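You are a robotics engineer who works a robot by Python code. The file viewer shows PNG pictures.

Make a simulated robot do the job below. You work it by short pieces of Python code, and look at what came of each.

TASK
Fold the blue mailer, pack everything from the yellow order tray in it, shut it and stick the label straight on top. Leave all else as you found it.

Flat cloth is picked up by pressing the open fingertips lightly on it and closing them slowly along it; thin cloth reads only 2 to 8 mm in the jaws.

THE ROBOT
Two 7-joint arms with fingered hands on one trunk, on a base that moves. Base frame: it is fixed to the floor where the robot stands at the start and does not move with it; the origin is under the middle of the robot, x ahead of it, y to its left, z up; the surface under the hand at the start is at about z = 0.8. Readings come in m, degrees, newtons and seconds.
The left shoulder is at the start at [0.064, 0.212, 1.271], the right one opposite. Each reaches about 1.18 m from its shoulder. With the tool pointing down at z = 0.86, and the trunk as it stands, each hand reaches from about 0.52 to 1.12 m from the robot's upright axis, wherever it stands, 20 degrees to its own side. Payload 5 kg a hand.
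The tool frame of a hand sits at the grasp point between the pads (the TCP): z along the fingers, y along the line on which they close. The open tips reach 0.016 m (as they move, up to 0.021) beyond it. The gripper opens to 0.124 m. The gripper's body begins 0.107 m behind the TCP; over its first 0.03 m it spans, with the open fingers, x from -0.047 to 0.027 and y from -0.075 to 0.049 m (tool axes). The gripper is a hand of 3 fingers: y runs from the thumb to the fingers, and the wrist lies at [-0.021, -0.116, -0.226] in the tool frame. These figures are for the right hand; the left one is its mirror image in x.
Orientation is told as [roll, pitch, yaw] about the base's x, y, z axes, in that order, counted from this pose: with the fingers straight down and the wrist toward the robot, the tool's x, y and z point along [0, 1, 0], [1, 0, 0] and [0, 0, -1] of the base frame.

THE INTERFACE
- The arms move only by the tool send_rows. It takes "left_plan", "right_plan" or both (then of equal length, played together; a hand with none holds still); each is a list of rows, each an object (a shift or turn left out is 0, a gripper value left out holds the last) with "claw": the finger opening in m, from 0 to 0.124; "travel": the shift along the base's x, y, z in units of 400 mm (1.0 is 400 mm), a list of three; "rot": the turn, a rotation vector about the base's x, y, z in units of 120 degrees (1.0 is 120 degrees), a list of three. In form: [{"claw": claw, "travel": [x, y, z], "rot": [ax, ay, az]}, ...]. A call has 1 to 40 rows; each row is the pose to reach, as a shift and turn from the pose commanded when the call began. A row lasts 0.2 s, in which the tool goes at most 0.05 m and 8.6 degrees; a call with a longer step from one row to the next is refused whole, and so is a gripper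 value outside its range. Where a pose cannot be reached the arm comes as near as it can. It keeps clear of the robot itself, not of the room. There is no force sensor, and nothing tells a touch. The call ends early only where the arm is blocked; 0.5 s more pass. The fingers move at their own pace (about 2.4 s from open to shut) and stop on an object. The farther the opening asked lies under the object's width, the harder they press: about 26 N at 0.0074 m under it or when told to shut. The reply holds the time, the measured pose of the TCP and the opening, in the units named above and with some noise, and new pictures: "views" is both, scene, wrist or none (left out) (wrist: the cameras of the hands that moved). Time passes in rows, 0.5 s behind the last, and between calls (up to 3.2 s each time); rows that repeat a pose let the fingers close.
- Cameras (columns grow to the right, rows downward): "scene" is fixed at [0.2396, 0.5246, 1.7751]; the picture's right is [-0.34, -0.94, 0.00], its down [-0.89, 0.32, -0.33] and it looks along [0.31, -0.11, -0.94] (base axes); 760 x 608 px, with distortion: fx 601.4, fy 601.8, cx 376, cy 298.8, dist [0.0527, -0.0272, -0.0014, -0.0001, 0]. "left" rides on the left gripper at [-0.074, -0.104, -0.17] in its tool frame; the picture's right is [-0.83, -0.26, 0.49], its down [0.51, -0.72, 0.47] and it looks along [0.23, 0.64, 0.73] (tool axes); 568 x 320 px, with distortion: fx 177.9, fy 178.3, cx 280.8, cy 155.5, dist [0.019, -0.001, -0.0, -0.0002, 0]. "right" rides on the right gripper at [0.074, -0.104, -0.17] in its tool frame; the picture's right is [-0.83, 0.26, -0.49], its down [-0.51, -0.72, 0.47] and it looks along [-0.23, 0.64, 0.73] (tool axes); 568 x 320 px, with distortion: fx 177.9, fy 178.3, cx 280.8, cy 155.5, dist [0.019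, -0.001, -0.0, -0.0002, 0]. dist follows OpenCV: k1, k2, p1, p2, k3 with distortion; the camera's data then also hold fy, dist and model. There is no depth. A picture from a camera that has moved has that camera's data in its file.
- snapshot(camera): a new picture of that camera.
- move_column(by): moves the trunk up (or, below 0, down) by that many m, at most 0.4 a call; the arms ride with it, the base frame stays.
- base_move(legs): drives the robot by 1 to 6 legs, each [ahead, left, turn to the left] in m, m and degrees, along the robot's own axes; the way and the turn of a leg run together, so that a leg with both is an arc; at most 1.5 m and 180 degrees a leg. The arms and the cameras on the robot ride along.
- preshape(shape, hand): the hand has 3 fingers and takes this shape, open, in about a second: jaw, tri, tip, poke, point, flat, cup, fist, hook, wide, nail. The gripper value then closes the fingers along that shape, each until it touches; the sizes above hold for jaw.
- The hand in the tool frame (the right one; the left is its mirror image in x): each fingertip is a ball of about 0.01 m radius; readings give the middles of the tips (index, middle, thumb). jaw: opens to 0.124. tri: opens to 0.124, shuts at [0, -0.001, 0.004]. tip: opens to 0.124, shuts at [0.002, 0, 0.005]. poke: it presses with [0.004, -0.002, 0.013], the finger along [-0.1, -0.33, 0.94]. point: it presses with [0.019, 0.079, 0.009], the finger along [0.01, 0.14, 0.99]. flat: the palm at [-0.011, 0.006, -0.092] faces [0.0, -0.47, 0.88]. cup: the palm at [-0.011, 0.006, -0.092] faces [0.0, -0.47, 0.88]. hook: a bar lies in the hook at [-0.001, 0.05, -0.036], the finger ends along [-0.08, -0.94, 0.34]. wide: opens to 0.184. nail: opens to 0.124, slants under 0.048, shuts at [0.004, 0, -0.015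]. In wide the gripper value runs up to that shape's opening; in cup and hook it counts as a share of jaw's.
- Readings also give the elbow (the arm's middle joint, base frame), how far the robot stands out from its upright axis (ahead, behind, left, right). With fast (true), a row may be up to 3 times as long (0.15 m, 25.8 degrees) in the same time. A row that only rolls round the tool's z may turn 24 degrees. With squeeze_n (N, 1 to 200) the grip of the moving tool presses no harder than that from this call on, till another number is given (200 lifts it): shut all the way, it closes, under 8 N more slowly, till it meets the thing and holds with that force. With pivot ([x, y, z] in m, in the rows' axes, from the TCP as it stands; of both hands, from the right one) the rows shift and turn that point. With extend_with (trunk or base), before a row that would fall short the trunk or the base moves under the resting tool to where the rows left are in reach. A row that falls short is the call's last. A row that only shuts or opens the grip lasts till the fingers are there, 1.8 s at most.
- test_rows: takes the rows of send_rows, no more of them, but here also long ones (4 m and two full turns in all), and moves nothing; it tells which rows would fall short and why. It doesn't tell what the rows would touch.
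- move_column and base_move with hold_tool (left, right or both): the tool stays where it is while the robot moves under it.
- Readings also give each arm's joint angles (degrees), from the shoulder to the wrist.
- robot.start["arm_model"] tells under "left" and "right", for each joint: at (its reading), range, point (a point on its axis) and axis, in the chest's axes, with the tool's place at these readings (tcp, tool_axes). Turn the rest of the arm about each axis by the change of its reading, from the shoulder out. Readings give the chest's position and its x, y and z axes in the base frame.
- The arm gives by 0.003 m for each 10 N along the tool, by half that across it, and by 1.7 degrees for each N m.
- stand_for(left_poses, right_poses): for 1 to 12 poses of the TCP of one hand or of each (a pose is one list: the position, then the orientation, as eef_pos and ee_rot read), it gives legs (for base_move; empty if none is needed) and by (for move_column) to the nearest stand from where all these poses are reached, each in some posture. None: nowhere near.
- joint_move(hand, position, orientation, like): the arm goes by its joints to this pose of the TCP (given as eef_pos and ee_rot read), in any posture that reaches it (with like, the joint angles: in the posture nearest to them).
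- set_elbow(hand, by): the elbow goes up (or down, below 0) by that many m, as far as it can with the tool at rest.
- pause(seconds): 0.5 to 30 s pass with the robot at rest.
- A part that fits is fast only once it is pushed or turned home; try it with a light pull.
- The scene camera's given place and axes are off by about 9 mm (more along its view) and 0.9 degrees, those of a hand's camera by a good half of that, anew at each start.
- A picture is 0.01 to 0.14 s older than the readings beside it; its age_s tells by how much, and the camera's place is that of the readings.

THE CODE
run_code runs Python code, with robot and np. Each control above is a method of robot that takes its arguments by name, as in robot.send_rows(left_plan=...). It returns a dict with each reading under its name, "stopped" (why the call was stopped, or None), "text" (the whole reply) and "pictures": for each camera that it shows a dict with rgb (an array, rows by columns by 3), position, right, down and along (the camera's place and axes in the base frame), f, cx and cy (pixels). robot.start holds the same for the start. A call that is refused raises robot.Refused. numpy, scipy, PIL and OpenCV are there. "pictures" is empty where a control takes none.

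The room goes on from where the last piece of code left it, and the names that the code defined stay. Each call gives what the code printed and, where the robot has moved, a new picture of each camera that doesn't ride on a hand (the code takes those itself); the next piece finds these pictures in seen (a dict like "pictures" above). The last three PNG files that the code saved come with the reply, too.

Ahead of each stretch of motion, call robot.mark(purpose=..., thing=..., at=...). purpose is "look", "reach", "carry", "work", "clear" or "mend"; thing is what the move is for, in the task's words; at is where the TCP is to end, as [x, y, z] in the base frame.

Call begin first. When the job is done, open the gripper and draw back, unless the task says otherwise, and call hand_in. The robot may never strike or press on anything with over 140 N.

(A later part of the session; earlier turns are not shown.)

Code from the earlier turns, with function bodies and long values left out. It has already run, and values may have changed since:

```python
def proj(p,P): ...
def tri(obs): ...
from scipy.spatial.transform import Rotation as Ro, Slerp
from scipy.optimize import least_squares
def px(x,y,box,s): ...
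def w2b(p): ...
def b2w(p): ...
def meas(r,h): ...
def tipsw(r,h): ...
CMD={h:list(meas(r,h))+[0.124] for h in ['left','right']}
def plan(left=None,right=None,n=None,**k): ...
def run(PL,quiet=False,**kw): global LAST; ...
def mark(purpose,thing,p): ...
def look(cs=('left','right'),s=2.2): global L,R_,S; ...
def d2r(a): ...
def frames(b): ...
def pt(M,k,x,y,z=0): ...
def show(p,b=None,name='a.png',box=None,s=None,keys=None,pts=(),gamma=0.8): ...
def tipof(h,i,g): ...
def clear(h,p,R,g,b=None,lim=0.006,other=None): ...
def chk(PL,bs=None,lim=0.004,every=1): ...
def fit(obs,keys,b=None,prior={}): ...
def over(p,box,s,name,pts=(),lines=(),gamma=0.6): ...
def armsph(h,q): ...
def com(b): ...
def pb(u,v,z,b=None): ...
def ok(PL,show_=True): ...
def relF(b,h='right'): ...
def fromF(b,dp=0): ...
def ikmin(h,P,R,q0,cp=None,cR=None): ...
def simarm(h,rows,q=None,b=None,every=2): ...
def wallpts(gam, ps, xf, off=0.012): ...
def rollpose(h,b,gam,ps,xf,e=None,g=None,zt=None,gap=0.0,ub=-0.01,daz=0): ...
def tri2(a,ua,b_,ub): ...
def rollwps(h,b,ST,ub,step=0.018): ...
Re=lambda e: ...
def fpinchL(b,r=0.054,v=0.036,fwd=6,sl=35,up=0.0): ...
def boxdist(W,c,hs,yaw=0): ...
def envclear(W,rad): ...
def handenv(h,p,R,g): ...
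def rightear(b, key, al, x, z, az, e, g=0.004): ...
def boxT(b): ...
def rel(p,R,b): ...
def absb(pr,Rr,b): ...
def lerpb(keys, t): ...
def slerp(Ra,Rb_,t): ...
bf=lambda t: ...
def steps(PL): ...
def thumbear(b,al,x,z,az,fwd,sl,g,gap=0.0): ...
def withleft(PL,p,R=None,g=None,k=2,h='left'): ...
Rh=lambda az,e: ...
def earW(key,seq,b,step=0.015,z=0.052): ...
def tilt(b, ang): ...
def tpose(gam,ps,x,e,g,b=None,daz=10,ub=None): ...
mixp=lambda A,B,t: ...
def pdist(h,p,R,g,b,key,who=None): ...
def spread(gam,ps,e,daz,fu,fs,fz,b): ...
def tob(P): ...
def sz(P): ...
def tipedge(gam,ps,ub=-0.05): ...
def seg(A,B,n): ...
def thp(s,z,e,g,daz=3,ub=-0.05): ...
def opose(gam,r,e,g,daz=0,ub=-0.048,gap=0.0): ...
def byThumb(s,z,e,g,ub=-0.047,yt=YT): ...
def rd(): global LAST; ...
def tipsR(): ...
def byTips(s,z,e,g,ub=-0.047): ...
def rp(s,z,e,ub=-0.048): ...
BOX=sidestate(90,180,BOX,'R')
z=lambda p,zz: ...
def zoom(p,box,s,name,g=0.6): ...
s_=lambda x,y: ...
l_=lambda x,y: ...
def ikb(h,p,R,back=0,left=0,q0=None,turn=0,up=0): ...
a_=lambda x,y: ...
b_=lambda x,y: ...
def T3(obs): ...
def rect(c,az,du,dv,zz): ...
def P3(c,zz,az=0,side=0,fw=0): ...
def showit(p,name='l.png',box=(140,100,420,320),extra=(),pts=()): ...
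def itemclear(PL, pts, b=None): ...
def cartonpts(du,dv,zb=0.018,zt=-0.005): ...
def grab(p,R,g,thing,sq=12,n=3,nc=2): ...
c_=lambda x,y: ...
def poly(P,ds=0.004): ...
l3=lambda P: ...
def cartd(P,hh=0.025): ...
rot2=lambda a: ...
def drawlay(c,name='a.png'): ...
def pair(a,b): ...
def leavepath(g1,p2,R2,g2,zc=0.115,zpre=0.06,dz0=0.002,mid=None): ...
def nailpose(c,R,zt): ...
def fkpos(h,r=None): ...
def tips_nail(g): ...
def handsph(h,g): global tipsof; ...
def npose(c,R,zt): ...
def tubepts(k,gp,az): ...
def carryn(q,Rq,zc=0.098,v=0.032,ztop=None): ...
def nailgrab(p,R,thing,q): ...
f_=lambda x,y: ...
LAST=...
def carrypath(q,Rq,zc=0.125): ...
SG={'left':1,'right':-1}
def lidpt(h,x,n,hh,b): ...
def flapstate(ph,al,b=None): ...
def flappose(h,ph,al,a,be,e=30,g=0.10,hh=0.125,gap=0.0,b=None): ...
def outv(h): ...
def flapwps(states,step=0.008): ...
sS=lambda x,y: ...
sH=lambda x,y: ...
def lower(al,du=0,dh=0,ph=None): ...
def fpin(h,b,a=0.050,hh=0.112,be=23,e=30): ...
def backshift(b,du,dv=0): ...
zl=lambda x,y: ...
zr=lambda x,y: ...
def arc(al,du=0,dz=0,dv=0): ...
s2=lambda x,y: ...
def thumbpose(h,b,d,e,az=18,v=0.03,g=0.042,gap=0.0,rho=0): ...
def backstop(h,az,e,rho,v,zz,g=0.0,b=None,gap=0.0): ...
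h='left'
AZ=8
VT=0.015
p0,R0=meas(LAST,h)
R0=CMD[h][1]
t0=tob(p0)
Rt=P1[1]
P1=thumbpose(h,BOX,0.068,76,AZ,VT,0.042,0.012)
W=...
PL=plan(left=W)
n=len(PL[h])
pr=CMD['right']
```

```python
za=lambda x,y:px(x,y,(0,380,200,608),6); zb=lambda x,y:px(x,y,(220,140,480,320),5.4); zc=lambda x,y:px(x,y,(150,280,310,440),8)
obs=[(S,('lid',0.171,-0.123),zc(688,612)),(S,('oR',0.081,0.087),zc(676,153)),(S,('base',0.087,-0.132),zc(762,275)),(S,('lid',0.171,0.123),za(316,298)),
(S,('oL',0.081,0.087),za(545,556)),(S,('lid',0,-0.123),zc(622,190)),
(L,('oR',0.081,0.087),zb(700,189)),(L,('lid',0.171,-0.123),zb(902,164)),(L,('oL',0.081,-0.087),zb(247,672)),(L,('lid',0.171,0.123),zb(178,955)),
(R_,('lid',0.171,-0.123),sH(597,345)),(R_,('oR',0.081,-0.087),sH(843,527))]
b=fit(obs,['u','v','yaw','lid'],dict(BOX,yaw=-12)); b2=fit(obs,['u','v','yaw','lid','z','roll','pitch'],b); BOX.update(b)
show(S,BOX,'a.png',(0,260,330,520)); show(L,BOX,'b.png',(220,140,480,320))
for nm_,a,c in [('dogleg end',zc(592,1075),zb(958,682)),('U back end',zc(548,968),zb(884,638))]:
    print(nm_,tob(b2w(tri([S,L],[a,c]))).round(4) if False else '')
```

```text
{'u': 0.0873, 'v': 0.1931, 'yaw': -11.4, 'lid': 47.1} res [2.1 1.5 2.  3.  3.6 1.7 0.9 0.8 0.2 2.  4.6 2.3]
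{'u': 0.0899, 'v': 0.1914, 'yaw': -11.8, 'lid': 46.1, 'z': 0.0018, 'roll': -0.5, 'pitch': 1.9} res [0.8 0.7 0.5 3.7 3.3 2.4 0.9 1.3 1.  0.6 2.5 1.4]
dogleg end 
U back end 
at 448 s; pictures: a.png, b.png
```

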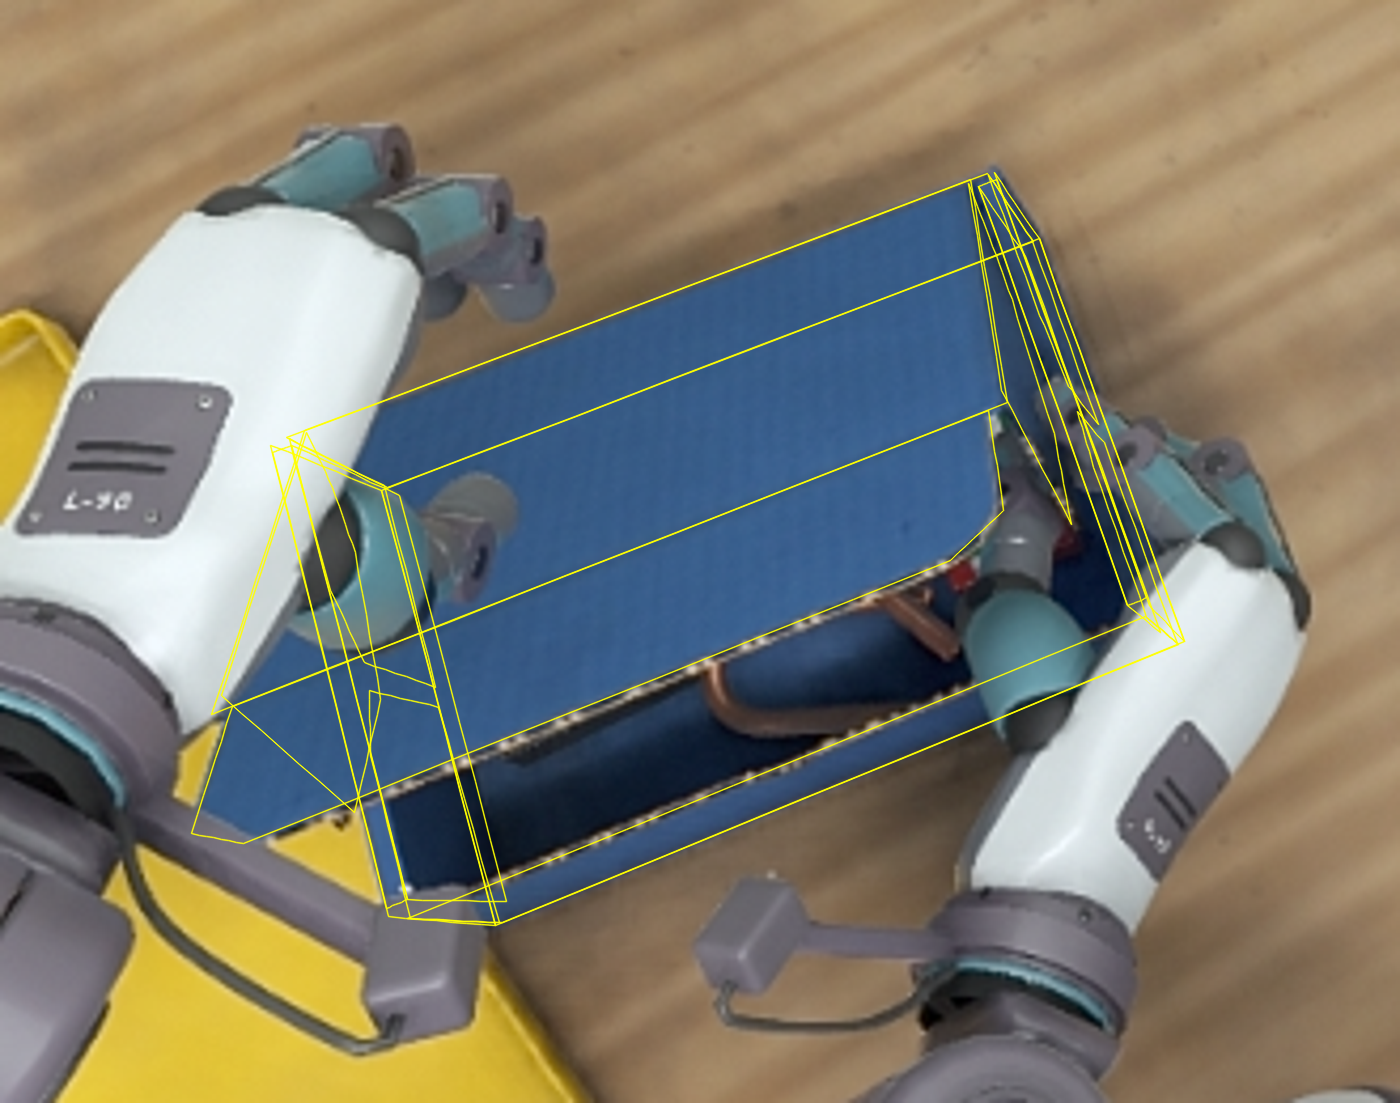

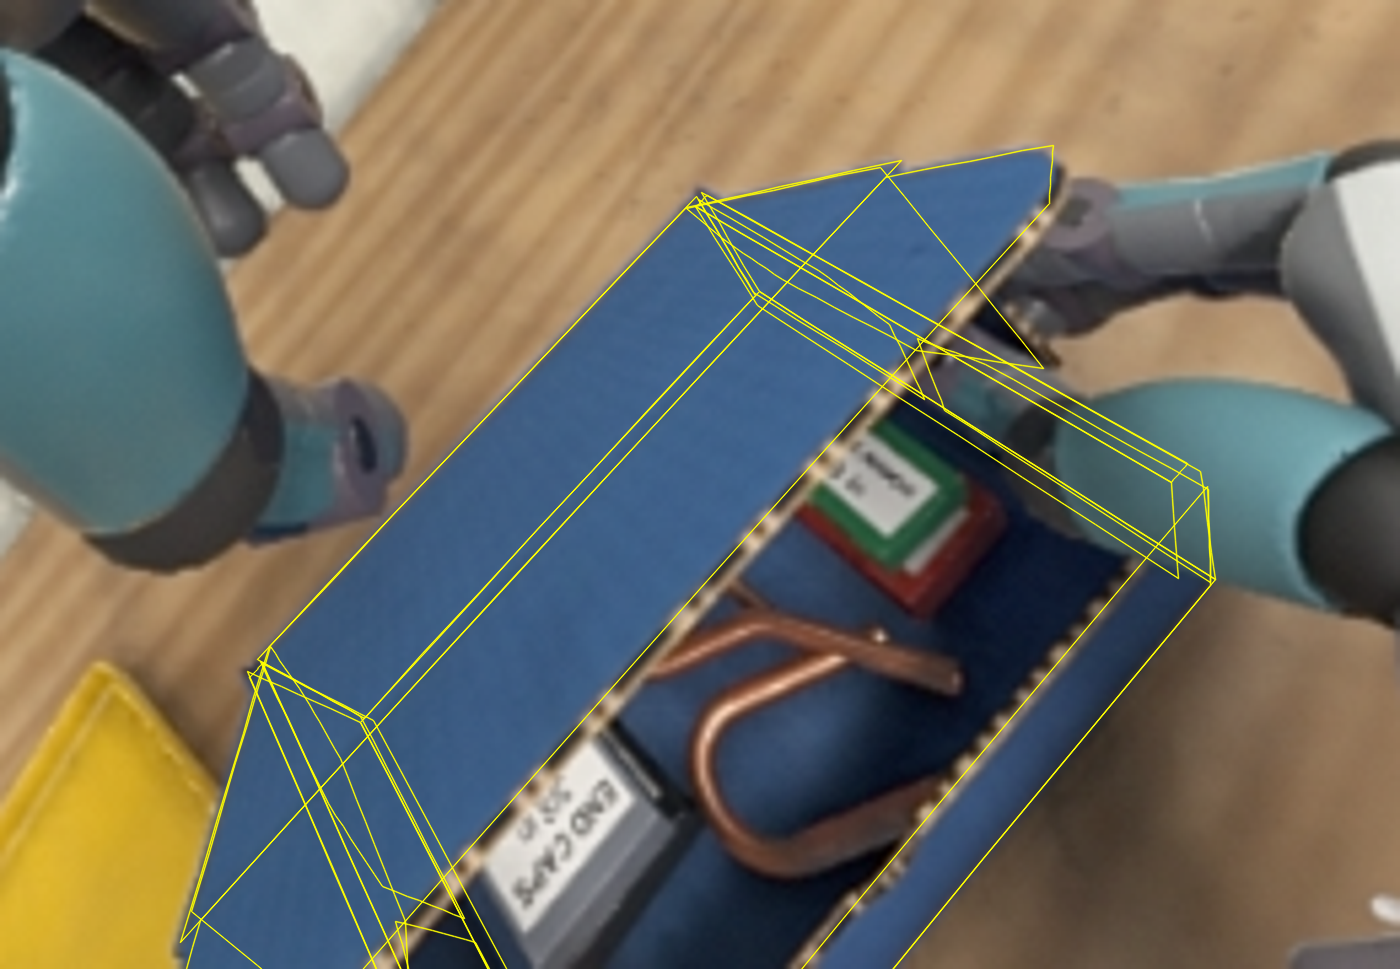

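```python
pR,RR=meas(LAST,'right'); M=frames(BOX)
print(((tipsw(LAST,'right')-M['dR'][:3,3])@M['dR'][:3,:3]).round(4))
print([(ta,round(pdist('right',pR,RR,0,dict(BOX,tuck=ta),'tuck')[0]*1000)) for ta in range(50,80,5)])
for az,v in [(8,0.0),(8,-0.03),(20,-0.03),(20,-0.05),(20,0.0)]:
  q=LAST['left_joint angles']
  for al,ta,d,e in [(47,0,0.069,76),(47,60,0.056,68)]:
    bb=dict(BOX,lid=al,tuck=ta); P=thumbpose('left',bb,d,e,az,v); q,er,err,el=ikmin('left',P[0],P[1],q)
    C,rad,nm=handsph('left',P[2]); C2,r2,n2=handsph('right',0); A2,ra2=armsph('right',LAST['right_joint angles'])
    W2=np.r_[C2@RR.T+pR,A2]; D=np.linalg.norm((C@P[1].T+P[0])[:,None]-W2[None],axis=2)-rad[:,None]-np.r_[r2,ra2][None]; i,j=np.unravel_index(D.argmin(),D.shape)
    print(az,v,ta,tob(P[0]).round(3),q.round(0),round(er,4),nm[i],(list(n2)+['arm']*9)[j],round(D.min()*1000))
```

```text
[[ 0.0421  0.1093 -0.0086]
 [ 0.0707  0.1046 -0.0121]
 [ 0.0523  0.112   0.0069]]
[(50, 3), (55, -1), (60, -6), (65, -10), (70, -13), (75, -16)]
8 0.0 0 [-0.047 -0.004  0.266] [ 79.  38. -52. 131.  29. -94.  57.] 0.0 thumb cam 39
8 0.0 60 [-0.065 -0.004  0.21 ] [ 71.  41. -57. 136.  13. -86.  61.] 0.0 thumb cam 5
8 -0.03 0 [-0.047 -0.034  0.266] [ 80.  34. -54. 130.  27. -96.  58.] 0.0 thumb cam 31
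8 -0.03 60 [-0.065 -0.034  0.21 ] [ 72.  38. -60. 135.  11. -89.  62.] 0.0 thumb cam -13
20 -0.03 0 [-0.049 -0.04   0.266] [ 80.  37. -53. 130.  35. -86.  49.] 0.0 thumb cam 32
20 -0.03 60 [-0.067 -0.04   0.21 ] [ 70.  41. -56. 134.  19. -76.  53.] 0.0 thumb cam -8
20 -0.05 0 [-0.049 -0.06   0.266] [ 80.  35. -54. 129.  34. -87.  50.] 0.0 thumb cam 32
20 -0.05 60 [-0.067 -0.06   0.21 ] [ 71.  38. -57. 134.  18. -78.  53.] 0.0 thumb cam -11
20 0.0 0 [-0.049 -0.01   0.266] [ 79.  41. -51. 131.  37. -83.  48.] 0.0 thumb cam 42
20 0.0 60 [-0.067 -0.01   0.21 ] [ 68.  45. -53. 135.  21. -74.  51.] 0.0 thumb cam 14
at 448 s; pictures: none, as the robot has not moved
```

```python
h='left'; AZ=18; VT=0.022; GT=0.042
def tp(al,ta,d,e,gap=0.0,b=None,g=None,az=None,v=None): 
    return thumbpose('left',dict(BOX if b is None else b,lid=al,tuck=ta),d,e,AZ if az is None else az,VT if v is None else v,GT if g is None else g,gap)
al=BOX['lid']
W=[tp(al,0,0.070,77,0.012)+(0.02,),tp(al,0,0.069,77,0.0)+(0.008,),tp(al,8,0.064,76,-0.002)+(0.006,),tp(al,20,0.062,75,-0.002)+(0.006,)]
PL=plan(left=W); print(len(PL[h]),ok(PL)); chk(PL,lim=0.008)
```

```text
every row is in reach
8 True
2 {'left': {'tuck': ('thumb', 5)}}
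3 {'left': {'tuck': ('thumb', -2)}}
4 {'left': {'tuck': ('thumb', -7)}}
5 {'left': {'tuck': ('thumb', -12)}}
6 {'left': {'tuck': ('thumb', -8)}}
7 {'left': {'tuck': ('thumb', -2)}}
at 448 s; pictures: scene
```

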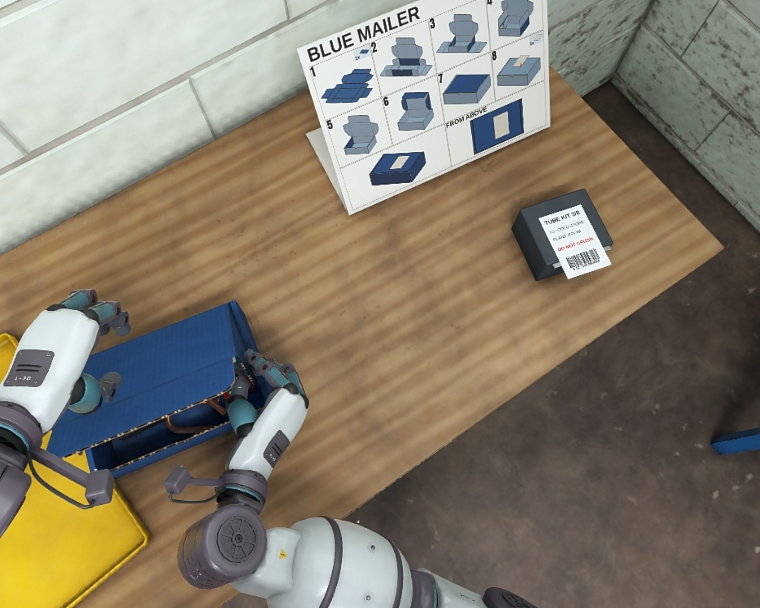

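```python
mark('work','blue mailer tuck flap',W[-1][0]); run(PL)
look(()); bb=dict(BOX,tuck=20); show(S,bb,'a.png',(0,260,330,520)); show(L,bb,'b.png',(200,120,500,320)); show(R_,bb,'c.png')
```

```text
["left joints allow a turn about the tool's z of: [230.0, -40.0]"]
t 450.4 stopped None
left pos [0.0308 0.2162 0.246 ] err mm [ 0.1 -1.5  1.7] rot err [ 0.5 -0.2 -0.1] w 0.0413 q [75.4, 44.7, -51.2, 133.2, 34.0, -81.7, 49.7] elbow [-0.17  0.72  0.26]
   tips [[0.0533, 0.1934, 0.2486], [0.0657, 0.2144, 0.2496], [0.0084, 0.2294, 0.2348]]
right pos [0.0312 0.0782 0.1153] err mm [ 1.   0.5 -1.7] rot err [-0.3  0.1 -0. ] w 0.0 q [33.9, 8.1, -39.5, 120.6, -51.2, -95.6, 128.1] elbow [-0.49 -0.02  0.  ]
   tips [[0.0386, 0.0698, 0.1181], [0.027, 0.07, 0.1006], [0.0357, 0.0881, 0.1155]]
at 450 s; pictures: scene, a.png, b.png, c.png
```

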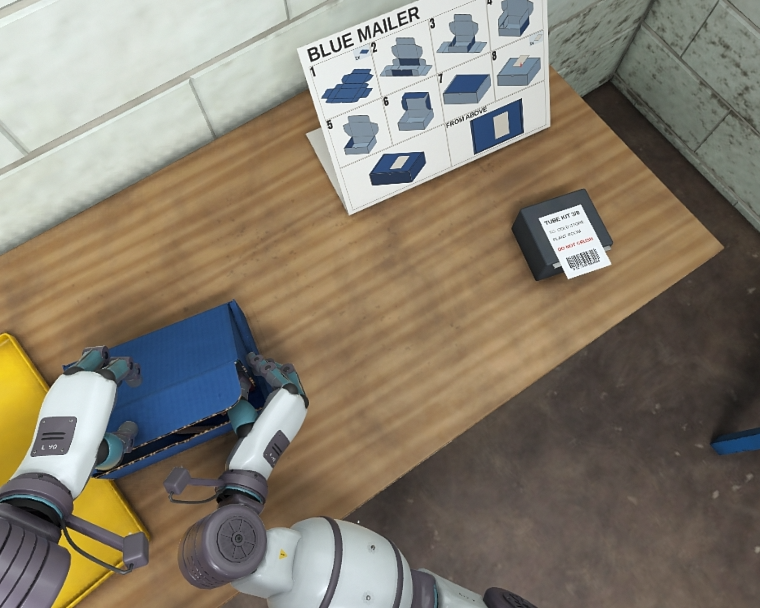

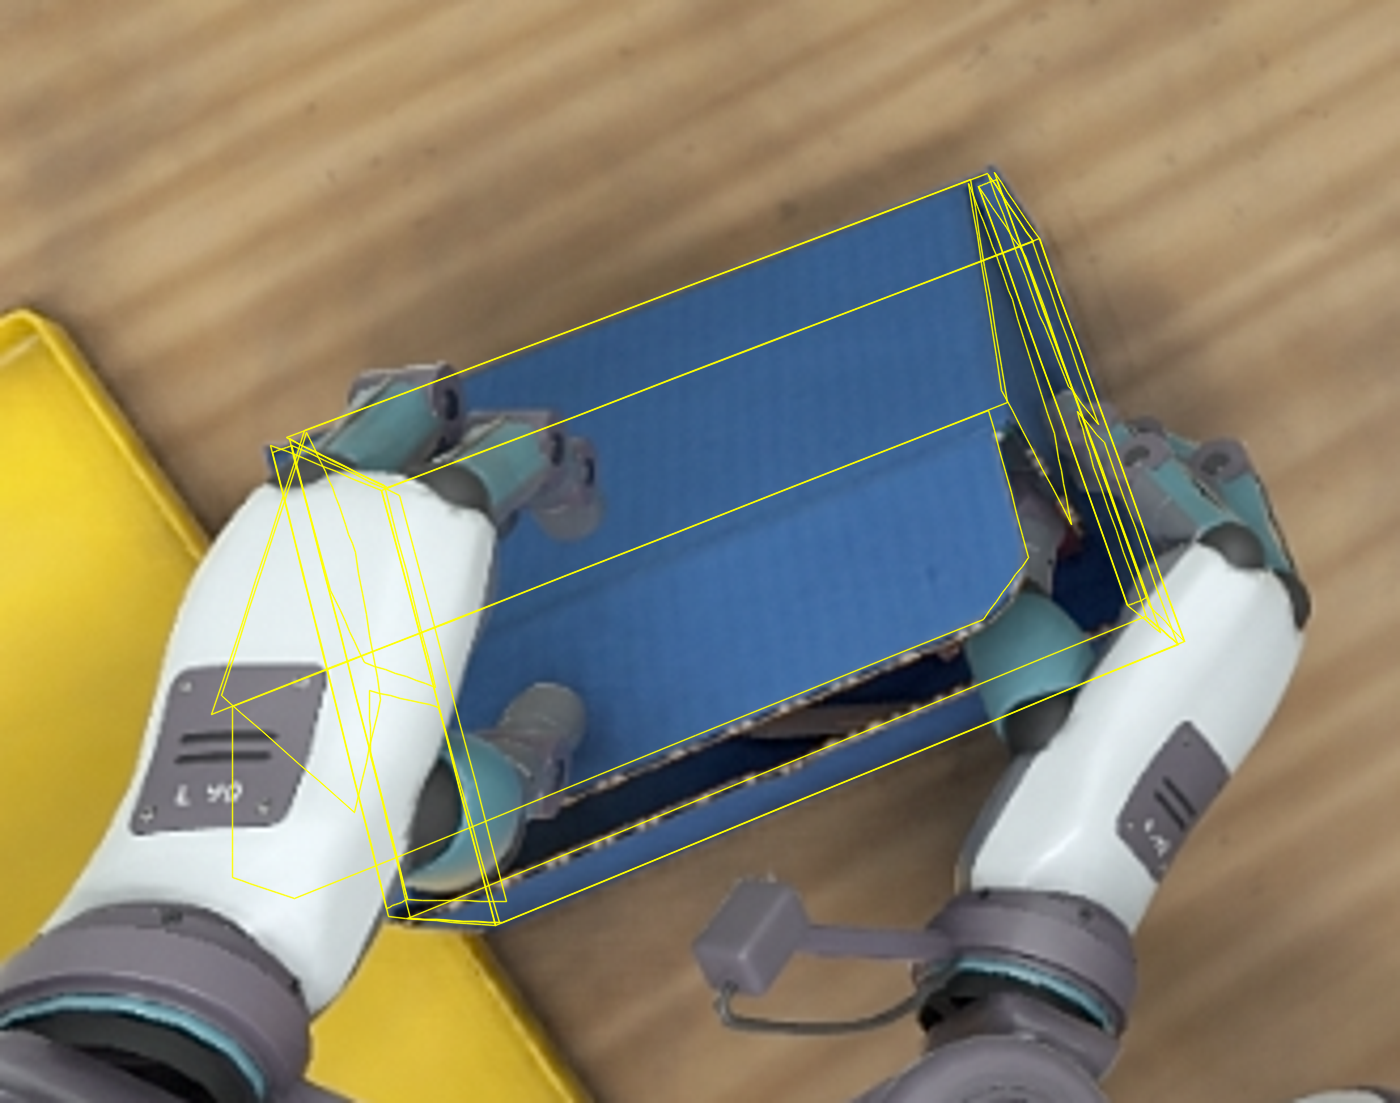

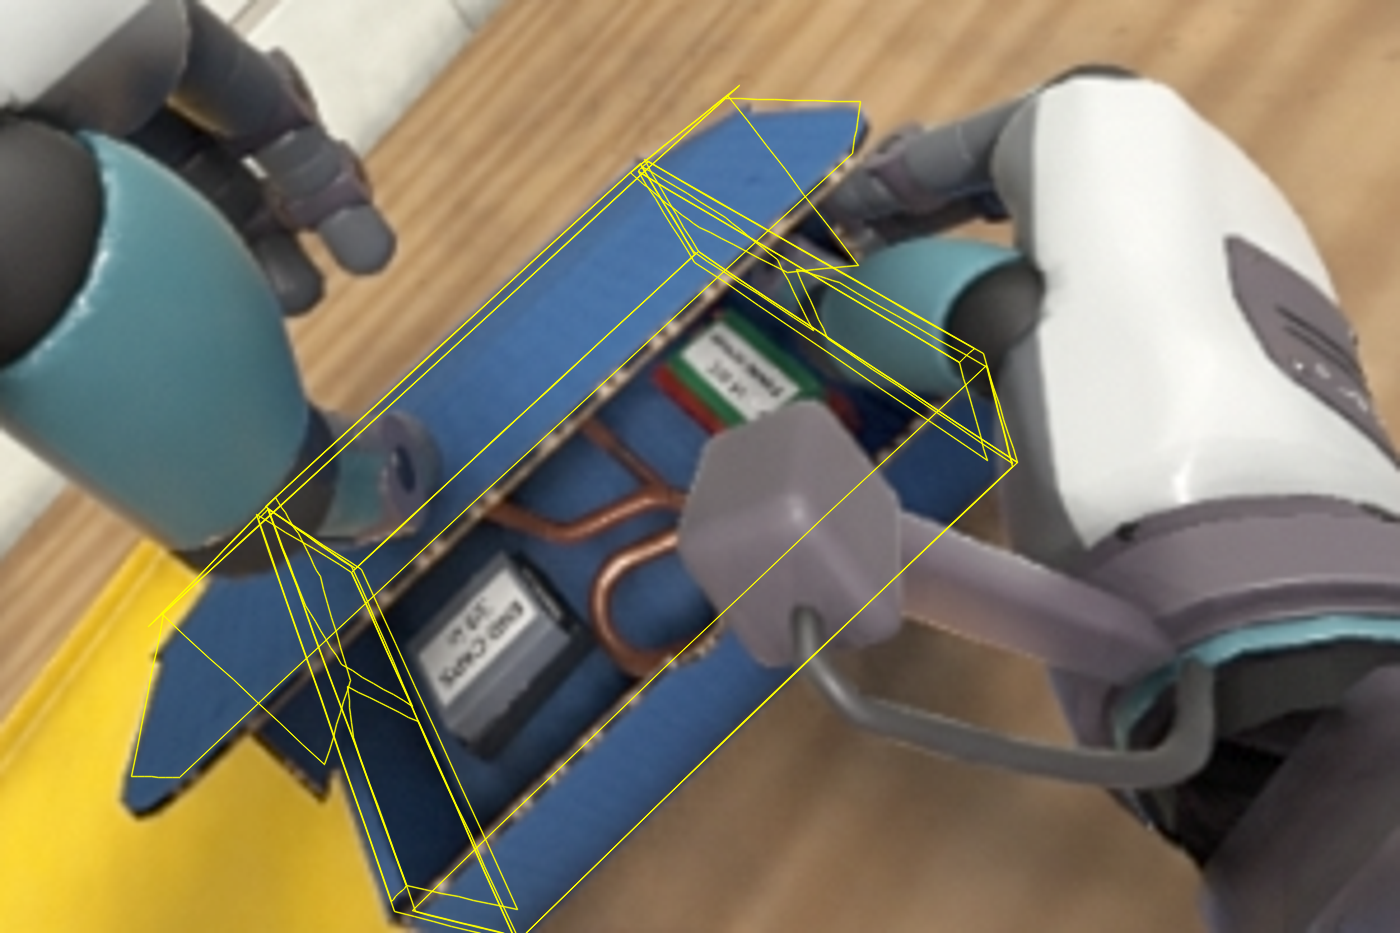

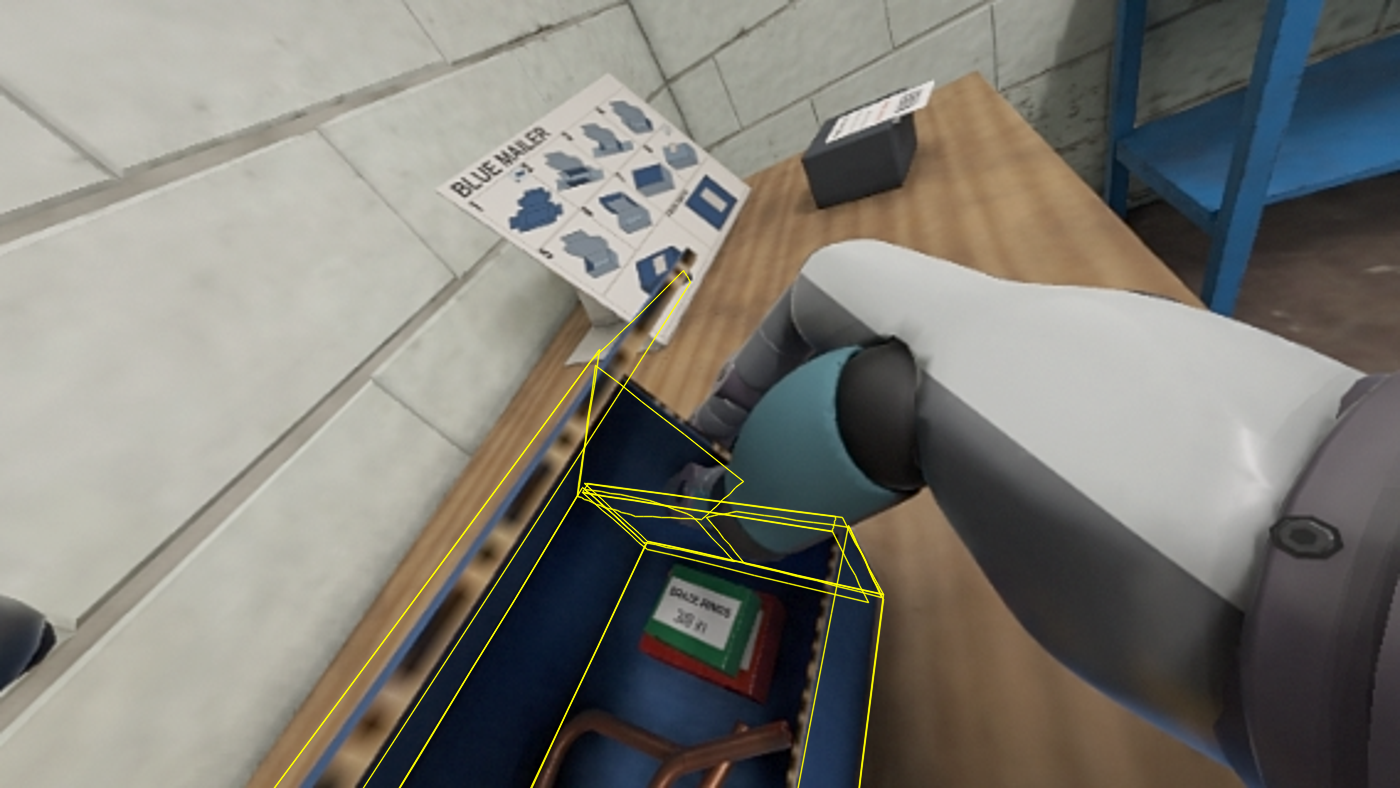

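```python
def fit2(obs,lines,keys,b=None):
    b=dict(BOX if b is None else b); sc=np.array([0.001 if k in 'uvz' else 1. for k in keys]); x0=np.array([b[k] for k in keys])/sc
    def f(x):
        bb=dict(b); bb.update(zip(keys,x*sc)); M=frames(bb); r=[proj(p,w2b(pt(M,*q)))[0]-uv for p,q,uv in obs]
        for p,k,a,c,uv in lines:
            P=proj(p,w2b(np.linspace(pt(M,k,*a),pt(M,k,*c),40))); i=min(38,np.linalg.norm(P-uv,axis=1).argmin()); t=P[i+1]-P[i]; t/=np.linalg.norm(t); d=np.array(uv)-P[i]
            r.append(np.array([t[0]*d[1]-t[1]*d[0],0]))
        return np.concatenate(r+[(x-x0)*0.01])
    s=least_squares(f,x0,diff_step=None); b.update(zip(keys,[float(v) for v in s.x*sc])); n=len(obs)+len(lines)
    print({k:round(b[k],4 if k in 'uvz' else 1) for k in keys},'res',np.round(np.linalg.norm(s.fun[:2*n].reshape(-1,2),axis=1),1)); return b
s3=lambda x,y:px(x,y,(0,260,330,520),1400/330); l3=lambda x,y:px(x,y,(200,120,500,320),1400/300)
TE=('tuck',(0.076,-0.11),(0.076,0.11))
obs=[(S,('lid',0.171,-0.123),s3(1012,422)),(L,('lid',0.171,-0.123),l3(752,103)),(L,('lid',0.171,0.123),l3(151,657)),(S,('oR',0.081,0.087),s3(990,166)),(S,('oL',0.081,-0.087),s3(265,447)),(S,('oL',0.081,0.087),s3(388,916)),(L,('oR',0.081,0.087),l3(640,158)),(L,('oL',0.081,0.087),l3(392,918))]
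lines=[(S,*TE,s3(930,650)),(S,*TE,s3(600,787)),(L,*TE,l3(715,290)),(L,*TE,l3(437,548)),(R_,*TE,sH(545,470)),(R_,*TE,sH(375,718))]
b=fit2(obs,lines,['u','v','yaw','lid','tuck'],dict(BOX,tuck=12)); BOX.update(b)
M=frames(BOX); print(((tipsw(LAST,'right')-M['dR'][:3,3])@M['dR'][:3,:3]).round(4)); print(((tipsw(LAST,'left')-M['tuck'][:3,3])@M['tuck'][:3,:3]).round(4))
pR,RR=meas(LAST,'right'); print([(ta,round(pdist('right',pR,RR,0,dict(BOX,tuck=ta),'tuck')[0]*1000)) for ta in range(40,70,5)])
```

```text
{'u': 0.0867, 'v': 0.1947, 'yaw': -11.3, 'lid': 49.4, 'tuck': 10.4} res [0.2 0.4 2.1 2.2 0.8 1.6 1.1 0.5 1.4 1.8 2.7 2.5 0.6 1. ]
[[ 0.045   0.1077 -0.0107]
 [ 0.0657  0.1046 -0.0131]
 [ 0.0515  0.1108  0.0066]]
[[ 0.0211 -0.0078 -0.0511]
 [ 0.0148  0.0152 -0.0561]
 [ 0.058   0.0188 -0.0131]]
[(40, 5), (45, 0), (50, -5), (55, -9), (60, -13), (65, -16)]
at 450 s; pictures: none, as the robot has not moved
```

```python
cR=CMD['right']; piv=cR[0]+cR[1]@np.array([0,0,0.004]); vax=pb(0,1,0)-pb(0,0,0)
def rpitch(de,dz=0.0):
    Q=Ro.from_rotvec(-vax*d2r(de)).as_matrix(); return piv+Q@(cR[0]-piv)+[0,0,dz],Q@cR[1],0.0
for de in [0,10,15,20,25]:
    P=rpitch(de,0.003); q,er,err,el=ikmin('right',P[0],P[1],LAST['right_joint angles']); A,ra=armsph('right',q); bb=dict(BOX,lid=48)
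    tm=next(ta for ta in range(30,130) if pdist('right',*P,dict(bb,tuck=ta),'tuck')[0]<0 or ta==129)
    print(de,'e',round(np.degrees(np.arcsin(-P[1][2,2]))),'taumax',tm,q.round(0),el.round(2),'env',round(envclear(A,ra).min()*1000),handenv('right',*P),{k:v for k,v in clear('right',*P,bb,0.015).items() if k!='dR'})
```

```text
0 e 30 taumax 48 [ 34.   8. -39. 121. -51. -96. 128.] [-0.49 -0.02  0.01] env 76 ('middle', 94) {'oR': ('middle', 11), 'sR': ('middle', 11), 'iR': ('middle', 13)}
10 e 20 taumax 66 [ 32.  11. -42. 119. -58. -90. 138.] [-0.51 -0.04  0.01] env 61 ('middle', 93) {'eFR': ('middle', 15), 'oR': ('middle', 10), 'sR': ('middle', 10), 'iR': ('middle', 13)}
15 e 15 taumax 75 [ 32.  12. -44. 118. -61. -87. 144.] [-0.51 -0.05  0.01] env 53 ('middle', 93) {'eFR': ('middle', 15), 'oR': ('middle', 10), 'sR': ('middle', 10), 'iR': ('middle', 13)}
20 e 10 taumax 84 [ 32.  14. -45. 116. -65. -86. 150.] [-0.51 -0.06  0.01] env 45 ('wrist', 79) {'eFR': ('middle', 15), 'oR': ('middle', 10), 'sR': ('middle', 10), 'iR': ('middle', 12)}
25 e 5 taumax 94 [ 32.  15. -47. 114. -69. -85. 156.] [-0.51 -0.07  0.01] env 35 ('wrist', 57) {'eFR': ('middle', 15), 'oR': ('middle', 10), 'sR': ('middle', 10), 'iR': ('middle', 12)}
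at 450 s; pictures: none, as the robot has not moved
```

```python
VT=0.02; AZ=15
WL=[tp(49,26,0.060,76,-0.001)+(0.008,),tp(49,42,0.058,75,-0.001)+(0.008,),tp(49,58,0.056,74,-0.001)+(0.008,),tp(49,74,0.054,73,-0.001)+(0.008,)]
PL=plan(left=WL); n=len(PL['left'])
PL['right']=[rpitch(20*min(1,(i+1)/(n-2)),0.003*min(1,(i+1)/3)) for i in range(n)]
print(n,ok(PL)); chk(PL,lambda t:dict(BOX,lid=49,tuck=17+57*t),lim=0.012)
for h in SG: simarm(h,PL[h],every=3)
```

```text
every row is in reach
8 True
0 {'left': {'tuck': ('thumb', -5)}, 'right': {'dR': ('thumb', -6), 'oR': ('middle', 9), 'sR': ('middle', 9), 'iR': ('middle', 11)}}
1 {'left': {'tuck': ('thumb', -4)}, 'right': {'dR': ('thumb', -6), 'oR': ('middle', 10), 'sR': ('middle', 10)}}
2 {'left': {'tuck': ('thumb', -3)}, 'right': {'dR': ('thumb', -6), 'oR': ('middle', 10), 'sR': ('middle', 10)}}
3 {'left': {'tuck': ('thumb', -2)}, 'right': {'dR': ('thumb', -6), 'oR': ('middle', 10), 'sR': ('middle', 10)}}
4 {'left': {'lid': ('index', 7), 'tuck': ('thumb', -1)}, 'right': {'dR': ('thumb', -6), 'oR': ('middle', 10), 'sR': ('middle', 10)}}
5 {'left': {'lid': ('index', 0), 'tuck': ('thumb', -1)}, 'right': {'dR': ('thumb', -6), 'oR': ('middle', 10), 'sR': ('middle', 10)}}
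6 {'left': {'lid': ('index', -6), 'tuck': ('index', -6)}, 'right': {'tuck': ('thumb', 12), 'dR': ('thumb', -6), 'oR': ('middle', 10), 'sR': ('middle', 10)}}
7 {'left': {'lid': ('index', -10), 'tuck': ('index', -6)}, 'right': {'tuck': ('thumb', 4), 'dR': ('thumb', -6), 'oR': ('middle', 10), 'sR': ('middle', 10)}}
0 [0.027 0.219 0.238] [ 75  44 -52 134  32 -83  52] 0.0 0.0 el [-0.17  0.72  0.26] env 157 box 160
3 [0.021 0.22  0.217] [ 72  45 -53 134  28 -82  53] 0.0 0.0 el [-0.19  0.72  0.24] env 145 box 153
6 [0.025 0.22  0.195] [ 70  45 -54 134  24 -79  54] 0.0 0.0 el [-0.2   0.73  0.23] env 136 box 144
7 [0.027 0.219 0.188] [ 69  45 -54 134  23 -78  54] 0.0 0.0 el [-0.2   0.73  0.23] env 133 box 141
0 [0.03  0.078 0.118] [ 33   9 -40 120 -53 -93 131] 0.0 0.0 el [-0.49 -0.03  0.01] env 70 box 157
3 [0.03  0.078 0.119] [ 32  12 -43 118 -60 -88 142] 0.0 0.0 el [-0.51 -0.05  0.01] env 56 box 179
6 [0.03  0.078 0.119] [ 31  13 -44 116 -66 -85 150] 0.0 0.0 el [-0.52 -0.06  0.01] env 45 box 179
7 [0.03  0.078 0.119] [ 31  13 -44 116 -66 -85 150] 0.0 0.0 el [-0.52 -0.06  0.01] env 45 box 179
at 450 s; pictures: scene
```

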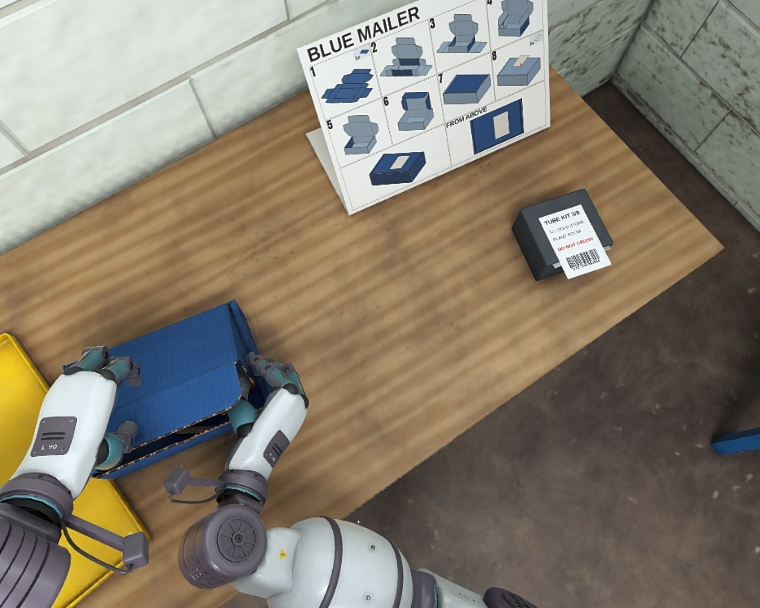

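```python
def fgap(P,bb): return min(pdist('left',*P,bb,k,['index','middle'])[0] for k in ['lid','tuck'])
for az in [15,8]:
 for g in [0.042,0.05,0.058]:
  for ta,d in [(42,0.058),(58,0.056),(74,0.054),(90,0.051),(106,0.048)]:
    bb=dict(BOX,lid=49,tuck=ta); es=np.arange(85,30,-1); e=next((e for e in es if fgap(tp(49,ta,d,e,g=g,az=az),bb)>0.002),None)
    P=tp(49,ta,d,e,g=g,az=az); M=frames(bb); T=np.array([P[0]+P[1]@tipof('left',i,g) for i in range(2)])
    print(az,g,ta,e,(((T-M['lid'][:3,3])@M['lid'][:3,:3])*1000).round().tolist())
```

```text
15 0.042 42 85 [[182.0, -5.0, -12.0], [177.0, 19.0, -16.0]]
15 0.042 58 73 [[181.0, -4.0, -9.0], [176.0, 20.0, -13.0]]
15 0.042 74 58 [[182.0, -2.0, -8.0], [177.0, 21.0, -13.0]]
15 0.042 90 45 [[181.0, -0.0, -9.0], [176.0, 24.0, -13.0]]
15 0.042 106 33 [[180.0, 2.0, -10.0], [175.0, 26.0, -14.0]]
15 0.05 42 85 [[177.0, -7.0, -18.0], [171.0, 17.0, -22.0]]
15 0.05 58 76 [[174.0, -6.0, -13.0], [169.0, 18.0, -18.0]]
15 0.05 74 64 [[173.0, -5.0, -13.0], [168.0, 19.0, -17.0]]
15 0.05 90 58 [[165.0, -4.0, -13.0], [160.0, 20.0, -18.0]]
15 0.05 106 62 [[147.0, -5.0, -13.0], [142.0, 19.0, -17.0]]
15 0.058 42 85 [[171.0, -9.0, -23.0], [166.0, 15.0, -27.0]]
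15 0.058 58 83 [[162.0, -9.0, -14.0], [157.0, 15.0, -18.0]]
15 0.058 74 75 [[157.0, -8.0, -13.0], [152.0, 16.0, -17.0]]
15 0.058 90 71 [[147.0, -8.0, -14.0], [142.0, 16.0, -18.0]]
15 0.058 106 73 [[131.0, -8.0, -13.0], [126.0, 16.0, -18.0]]
8 0.042 42 85 [[180.0, 3.0, -14.0], [177.0, 27.0, -16.0]]
8 0.042 58 73 [[179.0, 3.0, -11.0], [176.0, 27.0, -13.0]]
8 0.042 74 58 [[180.0, 4.0, -10.0], [177.0, 28.0, -12.0]]
8 0.042 90 45 [[180.0, 5.0, -10.0], [177.0, 30.0, -12.0]]
8 0.042 106 34 [[178.0, 6.0, -12.0], [175.0, 31.0, -14.0]]
8 0.05 42 85 [[174.0, 1.0, -19.0], [172.0, 26.0, -22.0]]
8 0.05 58 79 [[169.0, 2.0, -13.0], [166.0, 26.0, -15.0]]
8 0.05 74 67 [[168.0, 2.0, -13.0], [165.0, 27.0, -16.0]]
8 0.05 90 62 [[159.0, 3.0, -13.0], [156.0, 27.0, -16.0]]
8 0.05 106 65 [[142.0, 2.0, -13.0], [139.0, 27.0, -16.0]]
8 0.058 42 85 [[169.0, 0.0, -25.0], [166.0, 25.0, -27.0]]
8 0.058 58 85 [[158.0, 0.0, -14.0], [155.0, 25.0, -16.0]]
8 0.058 74 77 [[153.0, 1.0, -13.0], [150.0, 25.0, -16.0]]
8 0.058 90 74 [[142.0, 1.0, -13.0], [139.0, 25.0, -15.0]]
8 0.058 106 76 [[126.0, 1.0, -13.0], [123.0, 25.0, -15.0]]
at 450 s; pictures: none, as the robot has not moved
```

```python
AZ=10; GT=0.052
WL=[tp(49,26,0.060,75,-0.001,g=0.047,az=15)+(0.008,),tp(49,42,0.058,72,-0.001,az=13)+(0.008,),tp(49,58,0.056,69,-0.001,az=11)+(0.008,),tp(49,74,0.054,65,-0.001)+(0.008,)]
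PL=plan(left=WL); n=len(PL['left'])
PL['right']=[rpitch(20*min(1,(i+1)/(n-2)),0.003*min(1,(i+1)/3)) for i in range(n)]
print(n,ok(PL)); chk(PL,lambda t:dict(BOX,lid=49,tuck=17+57*t),lim=0.004,every=3)
mark('work','blue mailer tuck flap',WL[-1][0]); run(PL)
look(()); bb=dict(BOX,tuck=72); show(S,bb,'a.png',(0,260,330,520)); show(L,bb,'b.png',(200,120,500,320)); show(R_,bb,'c.png')
```

```text
every row is in reach
7 True
0 {'left': {'tuck': ('thumb', -6)}, 'right': {'dR': ('thumb', -6)}}
3 {'left': {'tuck': ('thumb', -3)}, 'right': {'dR': ('thumb', -6)}}
6 {'left': {'tuck': ('thumb', -1)}, 'right': {'tuck': ('thumb', 4), 'dR': ('thumb', -6)}}
["left joints allow a turn about the tool's z of: [290.0, -60.0]", "right joints allow a turn about the tool's z of: [100.0, -320.0]"]
t 453.0 stopped None
left pos [0.0289 0.223  0.1951] err mm [-1.5  2.3  1.4] rot err [ 0.6 -0.  -0.3] w 0.053 q [66.2, 45.2, -55.4, 136.3, 10.3, -78.9, 59.5] elbow [-0.21  0.73  0.22]
   tips [[0.0561, 0.2023, 0.2056], [0.0664, 0.2251, 0.2048], [-0.0012, 0.2366, 0.1768]]
right pos [0.0302 0.0786 0.1184] err mm [ 0.5  0.8 -0.3] rot err [-0.8  0.5 -0.3] w 0.0 q [31.4, 12.9, -44.4, 115.8, -66.1, -85.3, 149.0] elbow [-0.52 -0.06  0.  ]
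   tips [[0.0362, 0.0706, 0.1241], [0.0294, 0.0705, 0.1034], [0.0341, 0.0883, 0.1183]]
at 453 s; pictures: scene, a.png, b.png, c.png
```

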